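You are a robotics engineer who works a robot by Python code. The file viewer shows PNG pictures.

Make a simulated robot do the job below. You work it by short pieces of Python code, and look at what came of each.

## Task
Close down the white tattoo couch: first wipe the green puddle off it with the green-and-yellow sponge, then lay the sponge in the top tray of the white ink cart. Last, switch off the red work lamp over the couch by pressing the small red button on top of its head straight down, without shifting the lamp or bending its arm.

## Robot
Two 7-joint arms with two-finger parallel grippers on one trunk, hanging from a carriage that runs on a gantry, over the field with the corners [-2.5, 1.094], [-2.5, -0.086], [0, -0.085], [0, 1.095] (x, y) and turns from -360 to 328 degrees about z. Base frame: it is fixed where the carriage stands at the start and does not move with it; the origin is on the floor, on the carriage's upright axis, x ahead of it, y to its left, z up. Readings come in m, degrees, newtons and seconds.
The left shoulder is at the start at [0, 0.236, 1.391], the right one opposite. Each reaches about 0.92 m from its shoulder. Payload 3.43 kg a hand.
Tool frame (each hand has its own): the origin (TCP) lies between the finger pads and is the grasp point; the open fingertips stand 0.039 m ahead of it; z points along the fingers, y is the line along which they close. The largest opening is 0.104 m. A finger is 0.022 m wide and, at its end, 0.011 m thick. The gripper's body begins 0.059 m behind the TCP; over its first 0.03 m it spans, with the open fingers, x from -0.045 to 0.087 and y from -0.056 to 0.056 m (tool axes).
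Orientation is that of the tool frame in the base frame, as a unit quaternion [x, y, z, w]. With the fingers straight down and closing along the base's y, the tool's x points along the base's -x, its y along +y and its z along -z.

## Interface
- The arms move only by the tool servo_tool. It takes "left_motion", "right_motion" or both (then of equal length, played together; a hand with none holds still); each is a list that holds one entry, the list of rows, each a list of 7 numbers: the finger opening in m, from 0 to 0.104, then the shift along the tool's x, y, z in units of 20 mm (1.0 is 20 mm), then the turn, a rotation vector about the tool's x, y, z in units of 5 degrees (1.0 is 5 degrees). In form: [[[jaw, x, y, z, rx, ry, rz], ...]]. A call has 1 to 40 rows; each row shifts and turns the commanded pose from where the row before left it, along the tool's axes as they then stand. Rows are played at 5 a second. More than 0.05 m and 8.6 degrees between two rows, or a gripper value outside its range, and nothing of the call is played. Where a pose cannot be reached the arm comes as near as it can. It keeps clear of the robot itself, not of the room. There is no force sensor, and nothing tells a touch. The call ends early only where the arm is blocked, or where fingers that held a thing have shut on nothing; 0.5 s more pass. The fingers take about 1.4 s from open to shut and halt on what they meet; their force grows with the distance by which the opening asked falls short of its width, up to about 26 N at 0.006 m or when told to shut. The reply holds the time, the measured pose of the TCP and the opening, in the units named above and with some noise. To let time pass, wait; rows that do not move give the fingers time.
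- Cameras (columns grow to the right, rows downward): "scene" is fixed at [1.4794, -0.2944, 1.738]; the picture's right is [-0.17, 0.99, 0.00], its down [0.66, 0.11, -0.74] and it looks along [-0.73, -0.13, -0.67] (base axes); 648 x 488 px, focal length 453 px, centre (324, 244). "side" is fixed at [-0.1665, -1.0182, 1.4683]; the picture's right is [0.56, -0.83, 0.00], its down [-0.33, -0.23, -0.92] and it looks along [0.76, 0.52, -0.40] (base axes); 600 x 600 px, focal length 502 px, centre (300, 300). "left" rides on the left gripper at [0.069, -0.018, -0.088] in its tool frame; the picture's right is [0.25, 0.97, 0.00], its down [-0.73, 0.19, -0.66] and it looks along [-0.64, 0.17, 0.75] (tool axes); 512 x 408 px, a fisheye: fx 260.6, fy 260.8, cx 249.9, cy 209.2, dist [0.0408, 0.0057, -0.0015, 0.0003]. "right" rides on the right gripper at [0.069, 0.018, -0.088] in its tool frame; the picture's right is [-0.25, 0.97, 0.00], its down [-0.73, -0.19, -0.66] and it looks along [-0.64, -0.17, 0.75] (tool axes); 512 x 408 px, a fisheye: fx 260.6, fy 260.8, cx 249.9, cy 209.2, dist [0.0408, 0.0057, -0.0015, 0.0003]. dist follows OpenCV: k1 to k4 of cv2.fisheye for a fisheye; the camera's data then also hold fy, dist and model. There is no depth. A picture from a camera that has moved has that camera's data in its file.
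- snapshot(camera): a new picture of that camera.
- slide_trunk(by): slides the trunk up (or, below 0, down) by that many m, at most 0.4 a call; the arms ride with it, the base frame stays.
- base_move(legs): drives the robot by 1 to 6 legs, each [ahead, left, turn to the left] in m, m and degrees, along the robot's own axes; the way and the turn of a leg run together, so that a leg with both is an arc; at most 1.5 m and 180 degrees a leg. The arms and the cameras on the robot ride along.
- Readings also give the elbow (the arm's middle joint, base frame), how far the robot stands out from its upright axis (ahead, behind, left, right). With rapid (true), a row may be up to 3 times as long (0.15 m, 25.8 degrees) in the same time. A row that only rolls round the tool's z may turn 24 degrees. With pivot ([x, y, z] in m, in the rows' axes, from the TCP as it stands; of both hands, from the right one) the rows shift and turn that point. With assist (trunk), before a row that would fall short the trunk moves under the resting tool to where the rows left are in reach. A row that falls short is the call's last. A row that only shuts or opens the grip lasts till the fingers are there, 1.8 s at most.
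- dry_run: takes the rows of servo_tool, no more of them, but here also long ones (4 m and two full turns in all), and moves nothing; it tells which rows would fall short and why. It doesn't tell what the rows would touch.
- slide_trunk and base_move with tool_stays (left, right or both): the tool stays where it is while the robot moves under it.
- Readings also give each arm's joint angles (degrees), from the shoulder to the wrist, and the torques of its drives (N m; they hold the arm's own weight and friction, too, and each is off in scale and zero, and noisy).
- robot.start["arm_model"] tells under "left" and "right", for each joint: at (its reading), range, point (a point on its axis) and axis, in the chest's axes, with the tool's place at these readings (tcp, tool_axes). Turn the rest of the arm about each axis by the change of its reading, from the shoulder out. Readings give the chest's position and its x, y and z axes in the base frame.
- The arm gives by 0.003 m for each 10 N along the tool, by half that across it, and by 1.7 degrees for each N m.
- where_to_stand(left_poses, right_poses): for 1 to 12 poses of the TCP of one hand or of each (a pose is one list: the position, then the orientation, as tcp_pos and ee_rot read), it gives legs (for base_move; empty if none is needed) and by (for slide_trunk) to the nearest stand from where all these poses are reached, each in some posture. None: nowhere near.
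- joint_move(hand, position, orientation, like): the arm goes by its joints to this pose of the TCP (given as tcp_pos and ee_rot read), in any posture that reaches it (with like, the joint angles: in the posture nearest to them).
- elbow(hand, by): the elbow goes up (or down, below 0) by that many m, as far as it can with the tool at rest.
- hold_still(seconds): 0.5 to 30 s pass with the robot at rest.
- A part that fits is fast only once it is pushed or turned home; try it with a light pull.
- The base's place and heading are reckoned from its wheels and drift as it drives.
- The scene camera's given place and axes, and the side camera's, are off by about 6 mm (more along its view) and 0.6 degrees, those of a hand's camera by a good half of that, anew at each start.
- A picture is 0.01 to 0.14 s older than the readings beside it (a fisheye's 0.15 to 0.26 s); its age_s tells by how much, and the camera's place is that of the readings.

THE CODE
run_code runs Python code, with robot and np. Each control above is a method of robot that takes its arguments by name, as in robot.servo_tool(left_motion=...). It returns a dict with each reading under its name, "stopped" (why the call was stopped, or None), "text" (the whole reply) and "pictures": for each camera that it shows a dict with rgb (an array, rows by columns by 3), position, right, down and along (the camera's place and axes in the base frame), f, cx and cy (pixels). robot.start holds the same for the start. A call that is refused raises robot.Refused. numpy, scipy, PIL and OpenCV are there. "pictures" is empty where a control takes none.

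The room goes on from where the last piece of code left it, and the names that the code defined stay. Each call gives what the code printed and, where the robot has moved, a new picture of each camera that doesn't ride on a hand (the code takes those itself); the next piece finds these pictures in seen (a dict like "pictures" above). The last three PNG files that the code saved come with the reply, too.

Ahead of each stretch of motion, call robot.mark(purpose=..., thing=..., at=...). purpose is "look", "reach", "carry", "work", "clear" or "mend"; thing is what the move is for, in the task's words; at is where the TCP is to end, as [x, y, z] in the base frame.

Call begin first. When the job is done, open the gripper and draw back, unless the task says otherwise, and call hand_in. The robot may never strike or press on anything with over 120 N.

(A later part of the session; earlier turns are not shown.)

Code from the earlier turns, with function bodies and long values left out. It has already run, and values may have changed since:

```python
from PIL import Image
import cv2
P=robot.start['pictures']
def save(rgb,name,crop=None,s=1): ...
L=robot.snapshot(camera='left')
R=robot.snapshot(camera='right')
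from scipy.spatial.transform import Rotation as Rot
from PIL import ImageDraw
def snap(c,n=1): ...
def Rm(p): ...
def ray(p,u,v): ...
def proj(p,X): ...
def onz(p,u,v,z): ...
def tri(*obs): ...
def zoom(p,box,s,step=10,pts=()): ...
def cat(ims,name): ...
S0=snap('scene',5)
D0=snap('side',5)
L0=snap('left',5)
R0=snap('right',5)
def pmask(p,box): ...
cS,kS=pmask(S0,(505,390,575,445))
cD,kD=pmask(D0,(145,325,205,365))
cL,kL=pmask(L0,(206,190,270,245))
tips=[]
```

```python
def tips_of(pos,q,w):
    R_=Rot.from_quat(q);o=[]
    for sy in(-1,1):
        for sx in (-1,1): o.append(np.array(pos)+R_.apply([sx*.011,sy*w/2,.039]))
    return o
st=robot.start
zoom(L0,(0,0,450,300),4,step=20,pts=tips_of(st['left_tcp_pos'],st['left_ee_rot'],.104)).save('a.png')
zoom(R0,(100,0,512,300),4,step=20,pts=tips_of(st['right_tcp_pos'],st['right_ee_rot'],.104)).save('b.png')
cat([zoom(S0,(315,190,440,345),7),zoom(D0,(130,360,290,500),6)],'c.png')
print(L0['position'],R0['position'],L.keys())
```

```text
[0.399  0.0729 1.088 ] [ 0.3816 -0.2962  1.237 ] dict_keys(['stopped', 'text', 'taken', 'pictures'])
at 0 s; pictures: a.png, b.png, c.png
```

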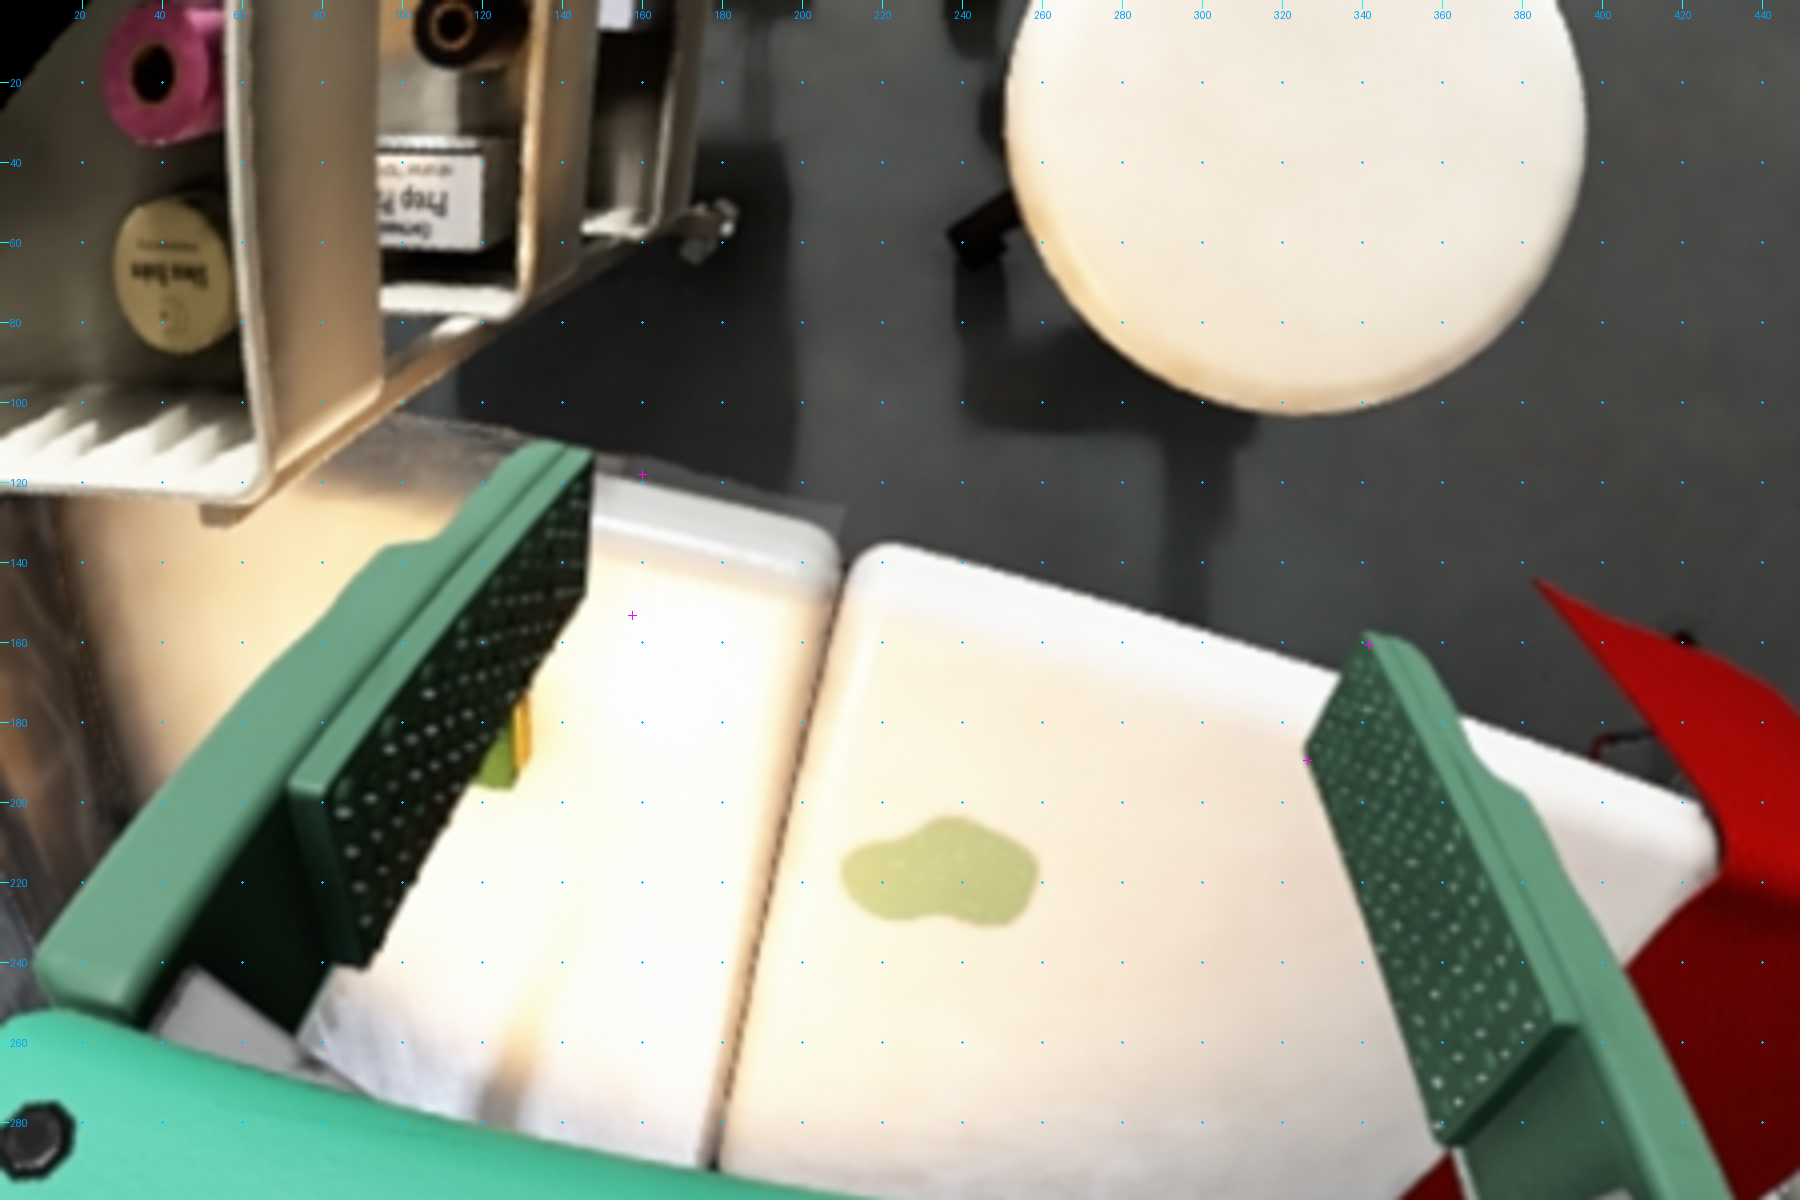

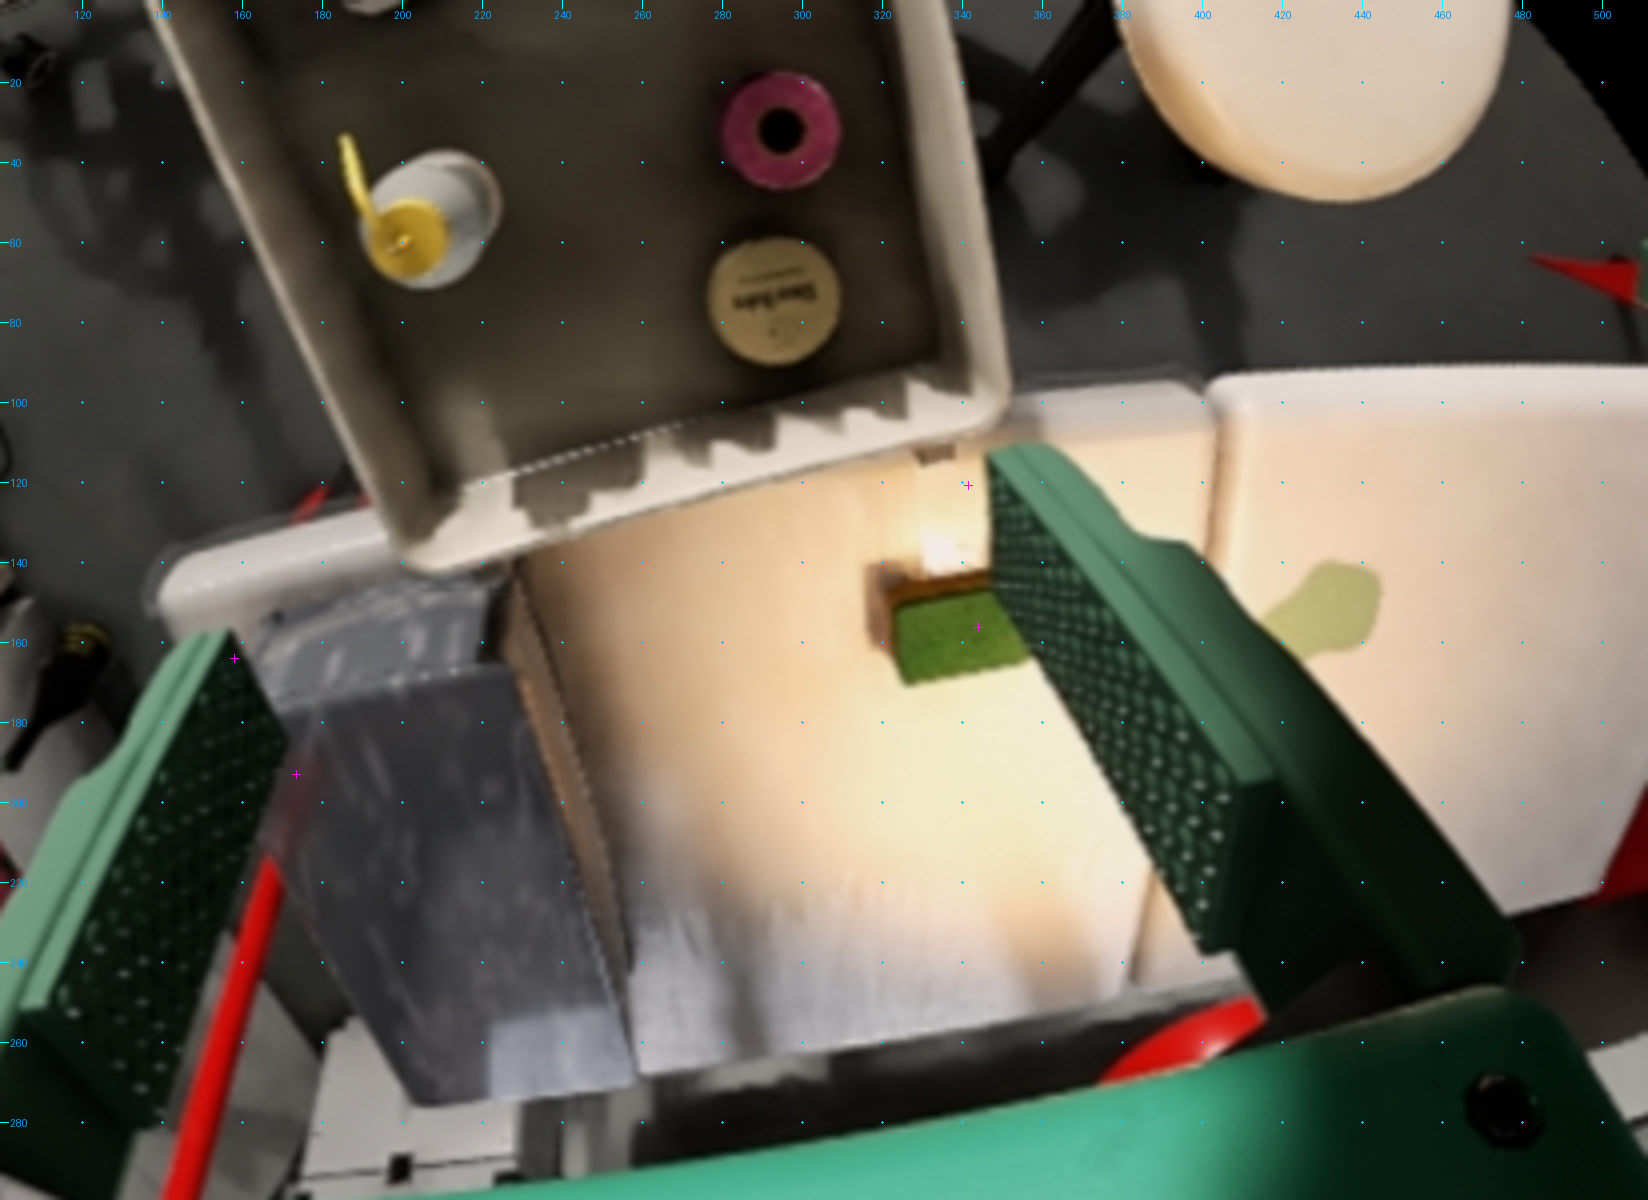

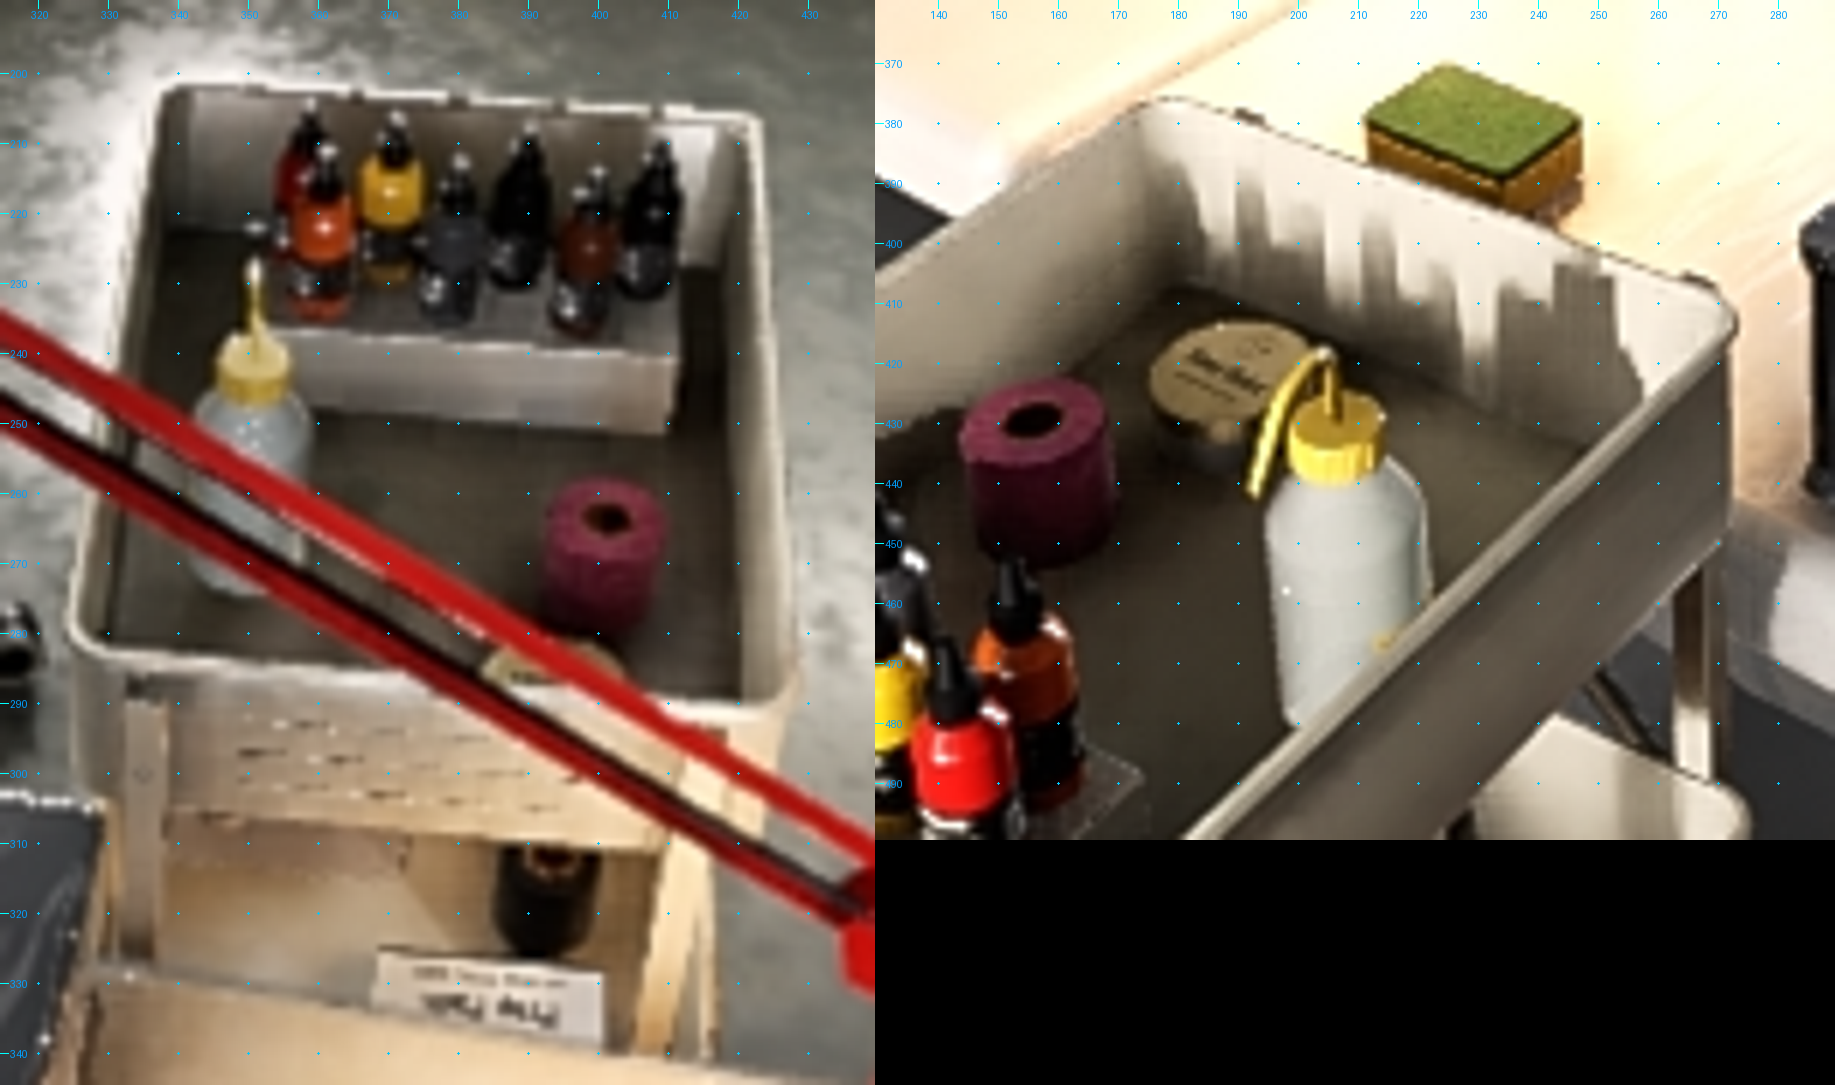

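```python
from scipy.optimize import least_squares
S0['cam']='scene';D0['cam']='side';L0['cam']='left';R0['cam']='right'
CAMS=['scene','side','left','right']
def corr(p,c=None):
    c=CAL[p['cam']] if c is None else c
    M=Rm(p);q=dict(p);q['position']=np.array(p['position'])+M.T@c[:3]
    M2=Rot.from_rotvec(c[3:]).as_matrix()@M
    q['right'],q['down'],q['along']=M2;return q
OBS={
'puddle':[(S0,*cS),(D0,*cD),(L0,*cL)],
'sp_nr':[(S0,405.5,360.5),(D0,234,389),(R0,322.5,151)],
'sp_fr':[(S0,404.5,380.5),(D0,248,379),(R0,325.5,171.5)],
'sp_nl':[(S0,439.5,365.5),(D0,210.5,378.5)],
'sp_fl':[(S0,440.5,386),(D0,224.5,369),(L0,127.5,197.5)],
'button':[(S0,499.5,306.8),(D0,233,214)],
'tape':[(S0,401.2,263.7),(D0,155.8,429.5),(R0,294.7,32),(L0,37.7,17.7)],
'tin':[(D0,189.5,422),(R0,293,74.5),(L0,43,68.3)],
'cap':[(S0,351,240),(D0,206,429.3),(R0,201.5,59.3)],
'cloth':[(L0,382.5,144),(R0,482,64),(D0,58.5,412)],
'prepTR':[(S0,400.7,328.5),(L0,120,38)],
'elbow':[(S0,290,228),(D0,351,183)],
'pole':[(S0,157,267),(D0,460,258)],
'cFL':[(S0,427,291),(D0,176.5,376),(R0,350.5,103),(L0,64.5,123)],
'cFR':[(S0,325.5,282.5),(D0,273.5,412),(R0,203,141.5)],
}
WT={'elbow':.4,'pole':.4,'cFL':.4,'cFR':.4,'cloth':.6}
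lp,lq,rp,rq=st['left_tcp_pos'],st['left_ee_rot'],st['right_tcp_pos'],st['right_ee_rot']
# known: (pic,u,v,pos,quat,w,sx,sy,thick frac)
KN=[(S0,360.8,160.3,rp,rq,.104,-1,-1,.5),(S0,404.9,164.6,rp,rq,.104,-1,1,.5),(S0,508,225.5,lp,lq,.104,-1,-1,.5),(S0,552.9,230.2,lp,lq,.104,-1,1,.5),
(D0,149.3,276.2,rp,rq,.104,1,1,.5),(D0,191,287.7,rp,rq,.104,1,-1,.5),(D0,51.5,297.3,lp,lq,.104,1,1,.5),(D0,79.5,307.7,lp,lq,.104,1,-1,.5),
(L0,147.5,112,lp,lq,.104,1,-1,0),(L0,146,148,lp,lq,.104,-1,-1,0),(L0,341,157,lp,lq,.104,1,1,0),(L0,325.5,186.5,lp,lq,.104,-1,1,0),
(R0,157,157,rp,rq,.104,1,-1,0),(R0,171.5,185,rp,rq,.104,-1,-1,0),(R0,346.5,112.5,rp,rq,.104,1,1,0),(R0,348,148,rp,rq,.104,-1,1,0)]
def BA(verbose=True):
    global CAL,PT
    names=list(OBS);x0=np.concatenate([np.zeros(26)]+[tri(*OBS[n])[0] for n in names])
    def f(x):
        c={k:x[6*i:6*i+6] for i,k in enumerate(CAMS)};r=[];cache={}
        def cc(p):
            if id(p) not in cache: cache[id(p)]=corr(p,c[p['cam']])
            return cache[id(p)]
        for k in CAMS:
            s=1 if k in('scene','side') else .55
            r+=list(c[k][:3]/(np.array([.004,.004,.007])*s))+list(c[k][3:]/(np.radians(.45)*s))
        r+=[x[24]/.002,x[25]/.001]
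        for i,n in enumerate(names):
            for p,u,v in OBS[n]: r+=list((proj(cc(p),x[26+3*i:29+3*i])-[u,v])/.7*WT.get(n,1))
        for p,u,v,pos,q,w,sx,sy,t in KN:
            X=np.array(pos)+Rot.from_quat(q).apply([sx*.011,sy*(w/2+x[24]+t*.009),.039+x[25]])
            r+=list((proj(cc(p),X)-[u,v])/(.8 if p['cam'] in('scene','side') else 2))
        return np.array(r)
    s=least_squares(f,x0,x_scale=.005,loss='soft_l1')
    CAL={k:s.x[6*i:6*i+6] for i,k in enumerate(CAMS)};PT={n:s.x[26+3*i:29+3*i] for i,n in enumerate(names)}
    sd=np.sqrt(np.diag(np.linalg.inv(s.jac.T@s.jac)))
    if verbose:
        print('cost',s.cost,len(s.fun),s.x[24:26])
        for k in CAMS:print(k,(CAL[k][:3]*1000).round(1),np.degrees(CAL[k][3:]).round(2))
        for i,n in enumerate(names):print(n,PT[n].round(4),(sd[26+3*i:29+3*i]*1000).round(1),[(proj(corr(p),PT[n])-[u,v]).round(1).tolist() for p,u,v in OBS[n]])
BA()
def Q(yaw,tilt=0):
    # fingers down, tool x along base heading yaw
    return Rot.from_euler('z',yaw-180,degrees=True)*Rot.from_quat([0,1,0,0])
q90=Q(90).as_quat().tolist()
poses=[[.76,-.143,.68]+q90,[.85,.2,.68]+q90,[.505,-.35,.73]+q90,[.505,-.35,.9]+q90,[.9,-.07,1.15]+q90,[.9,-.07,1.2]+q90]
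print(robot.where_to_stand(left_poses=poses)['text'])
print(robot.where_to_stand(left_poses=poses[:4])['text'])
print(robot.where_to_stand(left_poses=poses[4:])['text'])
print(robot.where_to_stand(right_poses=poses[:4])['text'])
print(robot.where_to_stand(right_poses=poses[4:])['text'])
```

```text
cost 9.927303996254487 142 [0.00122887 0.00023241]
scene [0.1 0.3 0.1] [ 0.17 -0.11 -0.34]
side [-2.1 -1.8 -0.1] [ 0.33 -0.71 -0.16]
left [3.2 1.1 5.3] [ 0.09 -0.13 -0.02]
right [-0.9  3.5  1.9] [ 0.25 -0.1   0.04]
puddle [0.8305 0.1532 0.6226] [2.2 2.  2.9] [[0.2, -0.1], [0.2, 0.2], [-0.0, 0.0]]
sp_nr [ 0.7364 -0.1944  0.655 ] [2.1 1.9 2.8] [[-0.2, -0.1], [0.1, 0.3], [0.5, 0.1]]
sp_fr [ 0.8002 -0.1939  0.6556] [2.2 1.8 2.8] [[0.1, 0.0], [0.1, -0.2], [-0.2, -0.2]]
sp_nl [ 0.7388 -0.1015  0.6567] [2.3 2.  2.9] [[-0.1, 0.0], [-0.1, -0.0]]
sp_fl [ 0.801  -0.1011  0.6563] [2.2 1.8 2.7] [[-0.4, -0.2], [-0.1, 0.2], [0.3, 0.4]]
button [ 0.909  -0.074   1.1104] [2.5 1.8 2.4] [[0.0, -0.0], [0.1, 0.0]]
tape [ 0.4302 -0.2259  0.7286] [1.4 1.3 2.1] [[0.2, -0.0], [0.3, 0.1], [0.2, 0.1], [-0.1, -0.2]]
tin [ 0.5165 -0.242   0.7008] [1.6 1.5 2.4] [[-0.2, 0.3], [0.1, 0.2], [-0.1, 0.0]]
cap [ 0.429  -0.389   0.8023] [1.5 1.4 2.3] [[0.1, 0.5], [-0.2, -0.2], [-0.3, -0.0]]
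cloth [0.6547 0.6452 0.2819] [ 6.8 14.  14.2] [[0.3, 0.1], [-0.0, -0.4], [0.4, -0.0]]
prepTR [ 0.493  -0.1983  0.4828] [2.3 2.3 4.3] [[0.0, 0.0], [-0.0, -0.0]]
elbow [ 0.9056 -0.4517  1.2399] [5.8 3.4 4. ] [[-0.1, 0.0], [-0.1, -0.0]]
pole [ 0.9089 -0.7289  1.104 ] [5.4 3.9 3.9] [[-0.4, -0.0], [-0.5, 0.1]]
cFL [ 0.5729 -0.1515  0.7728] [2.5 2.3 3.5] [[0.3, -0.7], [0.6, -0.6], [-0.3, 0.6], [0.5, -0.7]]
cFR [ 0.5868 -0.4455  0.7704] [3.4 2.9 4.3] [[-0.7, -0.4], [-0.3, 0.4], [0.5, 0.3]]
legs: None
by: None
legs: [[0.0, 0.075, 0.0], [0.0, 0.0, -90.0]]
by: -0.3
legs: [[0.0, 0.0, -90.0]]
by: 0.0
legs: None
by: None
legs: [[0.0, 0.0, 90.0]]
by: 0.0
at 0 s; pictures: scene, side
```

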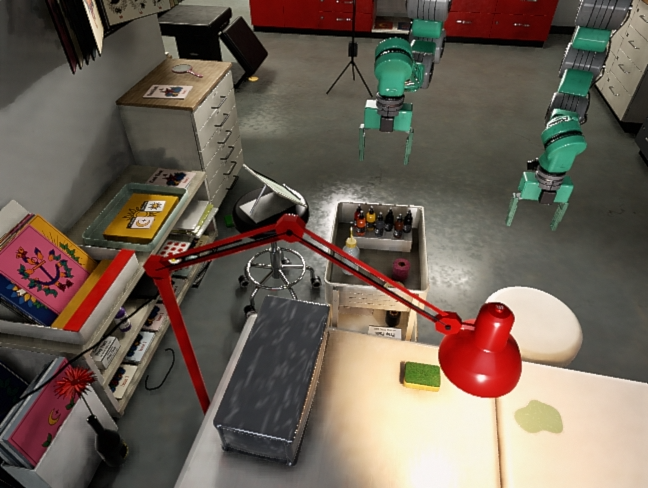

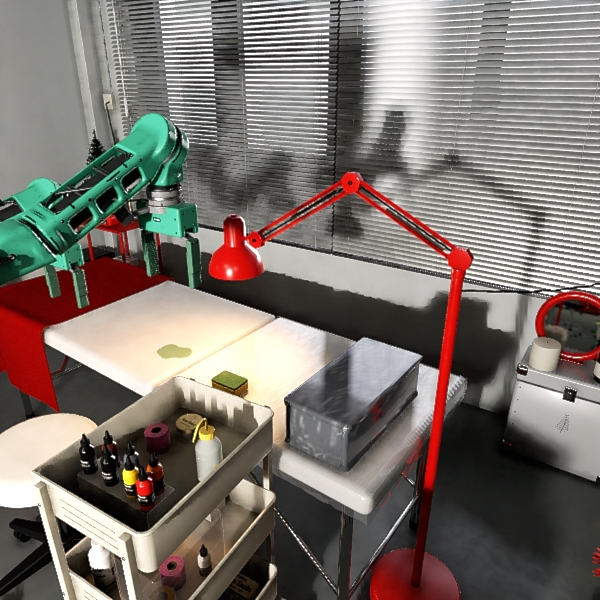

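```python
def ortho(p,z,xr,yr,res=.0005,grid=.05):
    p=corr(p);xs=np.arange(xr[1],xr[0],-res);ys=np.arange(yr[1],yr[0],-res)
    X,Y=np.meshgrid(xs,ys,indexing='ij');W=np.stack([X,Y,X*0+z],-1)-p['position'];c=W@Rm(p).T
    if p.get('model')=='fisheye':
        r=np.hypot(c[...,0],c[...,1]);t=np.arctan2(r,c[...,2]);k=p['dist'];td=t*(1+k[0]*t**2+k[1]*t**4+k[2]*t**6+k[3]*t**8)
        u=p['cx']+p['f']*td*c[...,0]/r;v=p['cy']+p['fy']*td*c[...,1]/r
    else: u=p['cx']+p['f']*c[...,0]/c[...,2];v=p['cy']+p['f']*c[...,1]/c[...,2]
    im=Image.fromarray(cv2.remap(p['rgb'],u.astype('f'),v.astype('f'),cv2.INTER_CUBIC));d=ImageDraw.Draw(im)
    for x in np.arange(np.ceil(xr[0]/grid)*grid,xr[1],grid):
        V=(xr[1]-x)/res;d.line([0,V,im.width,V],fill=(0,200,255));d.text((2,V),'x%.3f'%x,fill=(0,120,255))
    for y in np.arange(np.ceil(yr[0]/grid)*grid,yr[1],grid):
        U=(yr[1]-y)/res;d.line([U,0,U,im.height],fill=(0,200,255));d.text((U+2,2),'y%.3f'%y,fill=(0,120,255))
    return im
cR,cS_,cD_,cL_=corr(R0),corr(S0),corr(D0),corr(L0)
print('floor corner',tri((cR,334,91),(cD_,177.5,406.5)))
print('rack corner bottom',[onz(cS_,409.5,251.5,z).round(3) for z in(.67,.68)], 'rack top',tri((cS_,348,235.5),(cD_,174,489)))
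for z in(.67,.675,.68,.685): print(z,'tape bottom in side',proj(cD_,[.4302-.015,-.2259-.02,z]).round(1),'scene',proj(cS_,[.4302+.025,-.2259,z]).round(1))
print('spout top',tri((cD_,203.5,417.5),(cR,197,61)),'ink tip',tri((cS_,361.5,210.5),(cD_,152.5,452)))
for z in(1.40,1.42,1.44):print(z,proj(cD_,[.451,-.314,z]))
for z in(.95,.96,.97,.98):
    for r in(.075,.08,.085):
        c=np.array([proj(cD_,[.909+r*np.cos(a),-.074+r*np.sin(a),z]) for a in np.linspace(0,6.28,60)]);print(z,r,c.min(0).round(1),c.max(0).round(1))
pud=np.array([onz(cS_,u,v,.6226) for u,v in kS]);print(pud.min(0),pud.max(0))
cat([ortho(R0,.678,(.28,.64),(-.5,-.12)),ortho(R0,.772,(.28,.64),(-.5,-.12))],'a.png')
cat([ortho(S0,.6226,(.58,1.0),(-.3,.35))],'b.png')
AM=robot.start['arm_model']['left']
def fk(q,chest=np.zeros(3),hd=0):
    R_=np.eye(3);t=np.zeros(3);pts=[]
    for i in range(7):
        p=np.array(AM['point'][i]);pts.append(R_@p+t)
        Ri=Rot.from_rotvec(np.array(AM['axis'][i])*np.radians(q[i]-AM['at'][i])).as_matrix()
        t=R_@(p-Ri@p)+t;R_=R_@Ri
    H=Rot.from_euler('z',hd,degrees=True).as_matrix()
    return H@(R_@np.array(AM['tcp'])+t)+chest,H@R_@np.array(AM['tool_axes']).T,np.array(pts)@H.T+chest
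lo,hi=np.array(AM['range']).T
def ik(pos,rot,chest,hd,q0):
    def f(q):
        p,R_,_=fk(q,chest,hd);return np.r_[(p-pos)*1000,(Rot.from_matrix(R_)*rot.inv()).as_rotvec()*200,(q-q0)*.005]
    s=least_squares(f,np.clip(q0,lo+.1,hi-.1),bounds=(lo,hi));return s.x,np.linalg.norm(s.fun[:6])
q=np.array(AM['at'])
for hd in (0,-20,-40,-60,-83):
    q,e=ik([.468,.091,1.0],Q(180),np.array([0,0,1.392]),hd,q);print('stay',hd,q.round(),round(e,1))
q1=q.copy()
for z in(1.3,1.2,1.1):
    q1,e=ik([.468,.091,1.0],Q(180),np.array([0,0,z]),-83,q1);print('stay z',z,q1.round(),round(e,1))
for cz in(1.15,1.10):
  q1=q.copy()
  for p in ([.6,0,.85],[.769,-.148,.76],[.769,-.148,.67],[.87,.21,.67],[.51,-.35,.88],[.51,-.35,.725]):
    q1,e=ik(p,Q(90),np.array([0,0,cz]),-83,q1);print(cz,p,q1.round(),round(e,1),fk(q1,np.array([0,0,cz]),-83)[2][2:4].round(2).tolist())
for cz in(1.3,1.35,1.4,1.45):
    q1,e=ik([.909,-.074,1.15],Q(90),np.array([0,0,cz]),-83,q1);print(cz,q1.round(),round(e,1))
```

```text
floor corner (array([ 0.5678, -0.1547,  0.6837]), [[1.2, -2.5], [2.3, -0.8]])
rack corner bottom [array([ 0.304, -0.197,  0.67 ]), array([ 0.315, -0.198,  0.68 ])] rack top (array([ 0.3224, -0.4053,  0.7327]), [[1.4, -0.8], [2.7, 1.1]])
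0.67 tape bottom in side [160.  456.7] scene [399.  282.1]
0.675 tape bottom in side [159.7 455. ] scene [399.2 281. ]
0.68 tape bottom in side [159.5 453.3] scene [399.3 279.9]
0.685 tape bottom in side [159.2 451.6] scene [399.5 278.8]
spout top (array([ 0.426 , -0.3891,  0.8338]), [[0.2, -0.1], [0.1, -0.3]]) ink tip (array([ 0.3034, -0.3722,  0.825 ]), [[-0.3, 0.2], [-0.6, -0.3]])
1.4 [156.31556792 121.78898324]
1.42 [154.96560212 109.22084779]
1.44 [153.58947962  96.40919432]
0.95 0.075 [210.5 258.4] [260.9 275.7]
0.95 0.08 [208.8 257.9] [262.5 276.3]
0.95 0.085 [207.1 257.3] [264.2 276.9]
0.96 0.075 [210.3 255.4] [260.8 272.4]
0.96 0.08 [208.5 254.8] [262.4 273. ]
0.96 0.085 [206.8 254.3] [264.1 273.6]
0.97 0.075 [210.  252.3] [260.7 269.1]
0.97 0.08 [208.3 251.8] [262.3 269.7]
0.97 0.085 [206.6 251.3] [264.  270.3]
0.98 0.075 [209.8 249.2] [260.6 265.8]
0.98 0.08 [208.1 248.7] [262.3 266.4]
0.98 0.085 [206.3 248.2] [263.9 267. ]
[0.78078277 0.0913283  0.6226    ] [0.87385722 0.2079574  0.6226    ]
stay 0 [ -17.   -3.   42.   70.   54. -140.   71.] 0.0
stay -20 [   1.  -22.   48.   85.   58. -145.   76.] 0.0
stay -40 [  24.  -38.   47.  102.   58. -145.   74.] 0.0
stay -60 [  54.  -48.   42.  117.   56. -143.   62.] 0.0
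stay -83 [  98.  -50.   36.  124.   55. -142.   41.] 0.0
stay z 1.3 [  98.  -66.   66.  117.   73. -162.   58.] 0.0
stay z 1.2 [  98.  -66.   66.  130.   74. -164.   59.] 48.3
stay z 1.1 [  98.  -66.   73.  135.   74. -164.   59.] 95.7
1.15 [0.6, 0, 0.85] [  79.  -42.   78.   82.   74. -164.  -11.] 0.0 [[0.13, 0.04, 1.03], [0.25, 0.03, 0.92]]
1.15 [0.769, -0.148, 0.76] [  65.   12.   42.   49.   46. -129.  -25.] 0.0 [[0.27, 0.02, 0.99], [0.41, -0.03, 0.93]]
1.15 [0.769, -0.148, 0.67] [  65.   15.   31.   45.   37. -112.  -35.] 0.0 [[0.27, 0.02, 0.99], [0.41, -0.03, 0.91]]
1.15 [0.87, 0.21, 0.67] [ 99.  68. -13.  19.  25. -87. -81.] 4.6 [[0.38, 0.07, 1.09], [0.53, 0.11, 1.03]]
1.15 [0.51, -0.35, 0.88] [  29.  -22.   95.   39.   59. -146.   23.] 0.0 [[0.2, 0.08, 1.0], [0.3, -0.06, 0.99]]
1.15 [0.51, -0.35, 0.725] [  29.  -22.   76.   43.   40. -119.    4.] 0.0 [[0.2, 0.08, 1.0], [0.29, -0.04, 0.93]]
1.1 [0.6, 0, 0.85] [  79.  -50.   95.   75.   74. -164.  -11.] 6.1 [[0.11, 0.04, 1.0], [0.25, 0.03, 0.91]]
1.1 [0.769, -0.148, 0.76] [  65.   11.   53.   42.   51. -135.  -21.] 0.0 [[0.26, 0.02, 0.94], [0.42, -0.03, 0.9]]
1.1 [0.769, -0.148, 0.67] [  65.   11.   43.   43.   41. -119.  -31.] 0.0 [[0.26, 0.02, 0.94], [0.41, -0.03, 0.88]]
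1.1 [0.87, 0.21, 0.67] [  99.   54.    8.   23.   31. -101.  -74.] 0.0 [[0.36, 0.06, 1.0], [0.51, 0.11, 0.96]]
1.1 [0.51, -0.35, 0.88] [  29.  -17.   95.   40.   74. -164.   38.] 1.0 [[0.21, 0.07, 0.95], [0.3, -0.07, 0.95]]
1.1 [0.51, -0.35, 0.725] [  29.  -20.   71.   54.   49. -133.   13.] 0.0 [[0.2, 0.07, 0.95], [0.29, -0.05, 0.88]]
1.3 [  74.   70.   19.   21.   54. -140.  -27.] 0.0
1.35 [  74.   64.   17.   25.   51. -136.  -31.] 0.0
1.4 [  74.   61.   14.   28.   47. -129.  -35.] 0.0
1.45 [  74.   60.   10.   29.   42. -122.  -40.] 0.0
at 0 s; pictures: a.png, b.png
```

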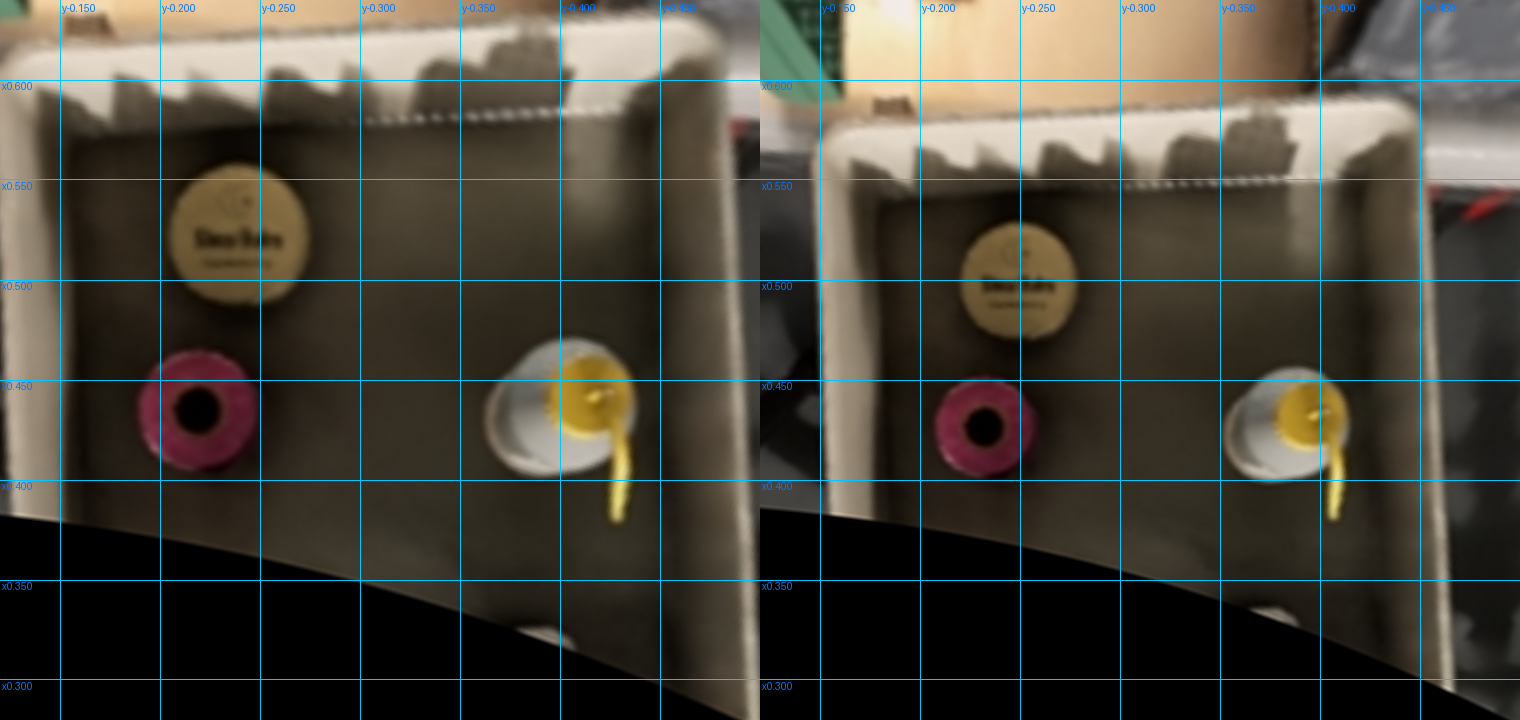

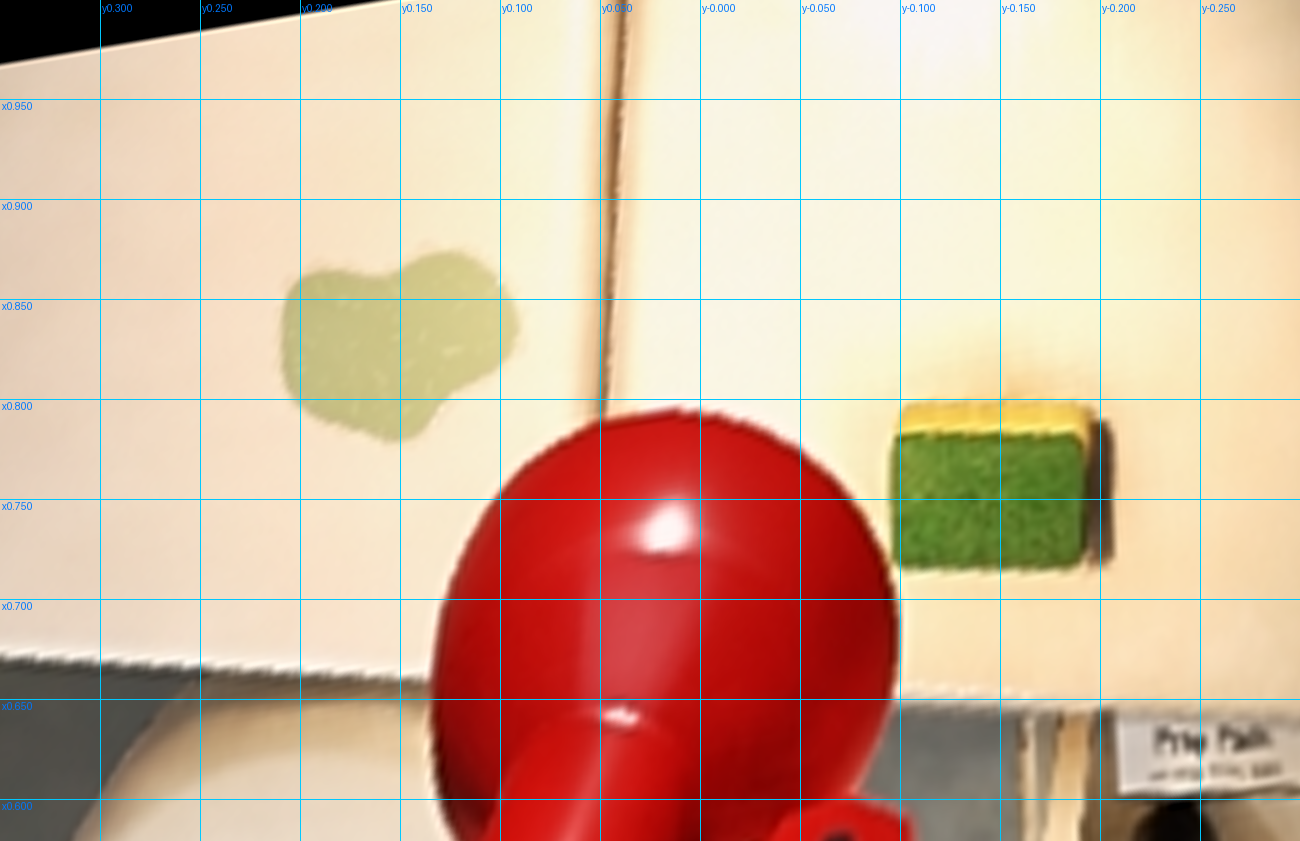

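```python
print('stool',tri((cS_,535,320),(cL_,325,30)))
robot.mark(purpose='reach',thing='green-and-yellow sponge',at=[0.769,-0.148,0.672])
r=robot.base_move(legs=[[0,0,-84]],tool_stays='left')
print(r['text'])
```

```text
stool (array([0.3814, 0.2486, 0.4846]), [[-3.5, -0.4], [4.3, 2.6]])
clock: 11.9
left_tcp_pos: [0.4663, 0.0976, 1.0004]
left_ee_rot: [-0.008, 1.0, -0.002, 0.0]
left_gripper_width: 0.1038
left_joint angles: [100.1, -55.4, 44.5, 119.3, 53.4, -139.1, 37.2]
left_joint torques: [-0.78, 2.27, 8.82, 8.83, 0.14, 0.28, -0.21]
left_elbow: [0.115, -0.0106, 1.1309]
right_tcp_pos: [-0.2593, -0.4851, 1.1499]
right_ee_rot: [0.664, 0.748, 0.0, -0.001]
right_gripper_width: 0.104
right_joint angles: [9.9, -20.8, 91.6, 47.4, 105.6, 164.2, 95.7]
right_joint torques: [-0.6, 10.67, 10.89, 10.36, -0.01, 0.12, -0.05]
right_elbow: [-0.2405, -0.134, 1.2239]
trunk travel left (down, up): [-0.402, 0.238]
robot x, y, heading: [-0.0015, 0.0006, -83.1]
stands out: [0.502, 0.132, 0.538, 0.38]
chest position: [-0.0003, -0.0003, 1.3872]
chest axes: [[0.1192, -0.9929, 0.0], [0.9929, 0.1192, 0.0], [0.0, 0.0, 1.0]]
at 12 s; pictures: scene, side
```

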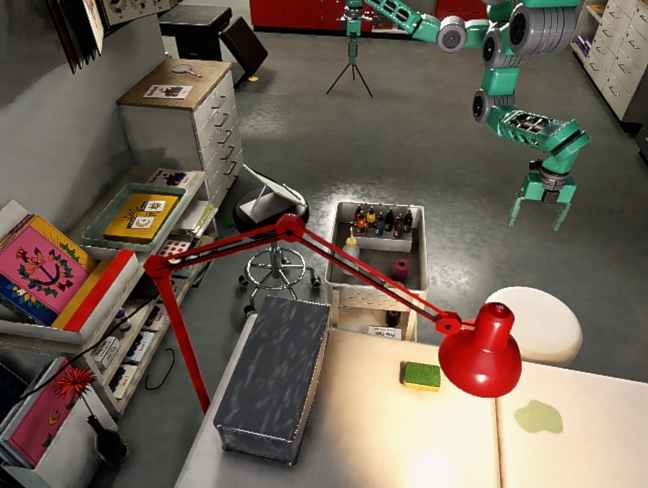

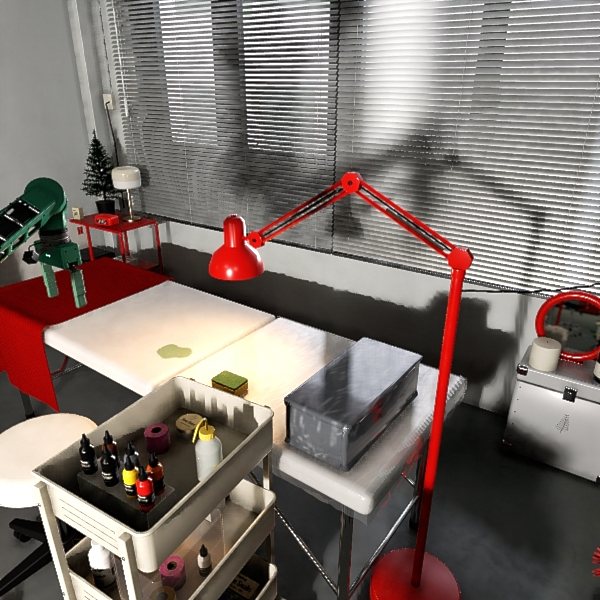

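```python
def sn(c,n=4):
    p=snap(c,n);p['cam']=c;return p
L1=sn('left');S1=sn('scene');D1=sn('side');r1=r
c1,_=pmask(L1,(200,190,270,245));print('puddle from hand now',onz(corr(L1),*c1,PT['puddle'][2]),PT['puddle'])
from scipy.interpolate import PchipInterpolator,CubicSpline
def rows_from(p0,R0_,poses):
    rows=[];p=np.array(p0,float);R_=R0_
    for pn,Rn,j in poses:
        d=R_.inv().apply(np.array(pn)-p)/.02;w=np.degrees((R_.inv()*Rn).as_rotvec())/5
        rows.append([float(j),*map(float,d),*map(float,w)]);p=np.array(pn,float);R_=Rn
    return [rows]
def cur(r): return np.array(r['left_tcp_pos']),Rot.from_quat(r['left_ee_rot'])
def yaw_of(R_):
    x=R_.apply([1,0,0]);return np.degrees(np.arctan2(x[1],x[0]))%360
def curve(wps,n,ease=True):
    # wps rows: x,y,z,yaw,jaw
    W=np.array(wps,float);s=np.r_[0,np.cumsum(np.linalg.norm(np.diff(W[:,:3],axis=0),axis=1))];s/=s[-1]
    f=PchipInterpolator(s,W);t=np.arange(1,n+1)/n
    if ease: t=t-0.8*np.sin(2*np.pi*t)/(2*np.pi)*0.85
    return [(w[:3],Q(w[3]),min(max(w[4],0),.104)) for w in f(t)]
def brief(r):
    print({k:r[k] for k in['stopped','clock','left_tcp_pos','left_ee_rot','left_gripper_width','left_joint angles','left_joint torques','left_elbow','chest position','robot x, y, heading']})
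r=robot.slide_trunk(by=-.27);brief(r)
p0,R0_=cur(r)
path=curve([[*p0,yaw_of(R0_),.104],[.66,0.0,.735,130,.104],[.765,-.142,.718,90,.104]],20)
rows=rows_from(p0,R0_,path)
print(np.abs(np.array(rows[0])).max(0))
print(robot.dry_run(left_motion=rows)['text'])
```

```text
puddle from hand now [0.83012592 0.1583459  0.62264812] [0.83047854 0.15322801 0.62264812]
{'stopped': None, 'clock': 15.8, 'left_tcp_pos': [0.4673, 0.0991, 0.7314], 'left_ee_rot': [-0.009, 1.0, -0.002, 0.0], 'left_gripper_width': 0.1038, 'left_joint angles': [100.1, -54.2, 42.7, 120.1, 53.6, -139.3, 37.5], 'left_joint torques': [-0.41, 3.1, 8.49, 8.69, 0.12, 0.27, -0.2], 'left_elbow': [0.113, -0.0109, 0.8618], 'chest position': [-0.0012, 0.0004, 1.1214], 'robot x, y, heading': [-0.0015, 0.0006, -83.1]}
[1.04000000e-01 1.56549139e+00 3.09878702e-01 1.35711969e-01
 4.58356337e-02 2.16046937e-04 1.52531638e+00]
every row is in reach
at 16 s; pictures: scene, side
```

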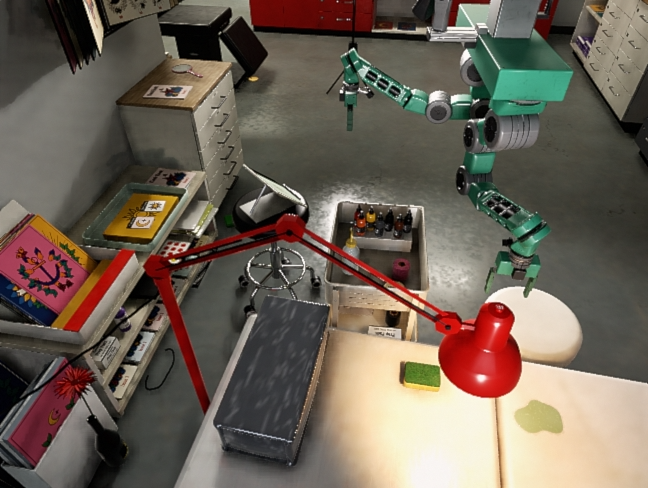

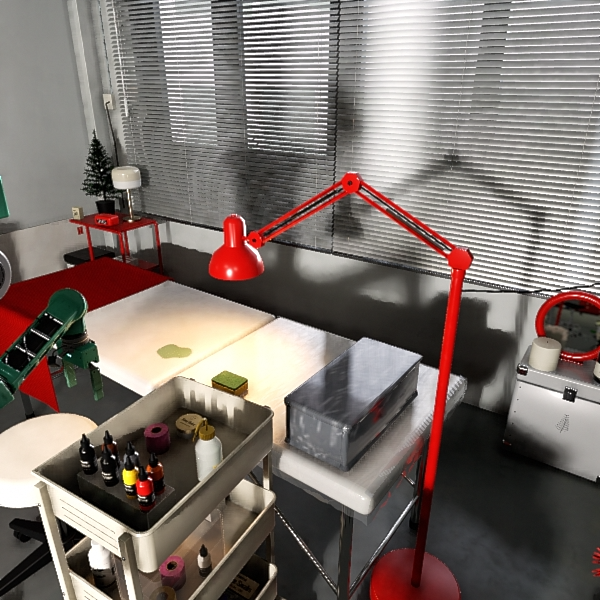

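```python
L2=sn('left');S2=sn('scene');D2=sn('side');r2=r
path=curve([[*p0,yaw_of(R0_),.104],[.66,-0.01,.735,128,.104],[.768,-.144,.712,90,.104]],18)
r=robot.servo_tool(left_motion=rows_from(p0,R0_,path));brief(r)
L3=sn('left');S3=sn('scene');D3=sn('side');r3=r
sp=[PT[k] for k in('sp_nr','sp_fr','sp_fl','sp_nl')]
zoom(corr(L3),(100,40,400,300),5,step=20,pts=sp).save('a.png')
tp=tips_of(r['left_tcp_pos'],r['left_ee_rot'],.106)
cat([zoom(corr(S3),(380,290,480,410),8,pts=tp),zoom(corr(D3),(180,300,280,420),8,pts=tp)],'b.png')
```

```text
{'stopped': None, 'clock': 19.8, 'left_tcp_pos': [0.7662, -0.1432, 0.7098], 'left_ee_rot': [0.708, 0.706, 0.0, -0.002], 'left_gripper_width': 0.1038, 'left_joint angles': [65.3, 16.1, 28.5, 59.2, 47.6, -131.0, -24.5], 'left_joint torques': [-0.24, 20.99, 15.37, 9.28, 0.11, 0.28, -0.19], 'left_elbow': [0.4118, -0.0278, 0.8728], 'chest position': [-0.0009, -0.0004, 1.1154], 'robot x, y, heading': [-0.0015, 0.0006, -83.1]}
at 20 s; pictures: scene, side, a.png, b.png
```

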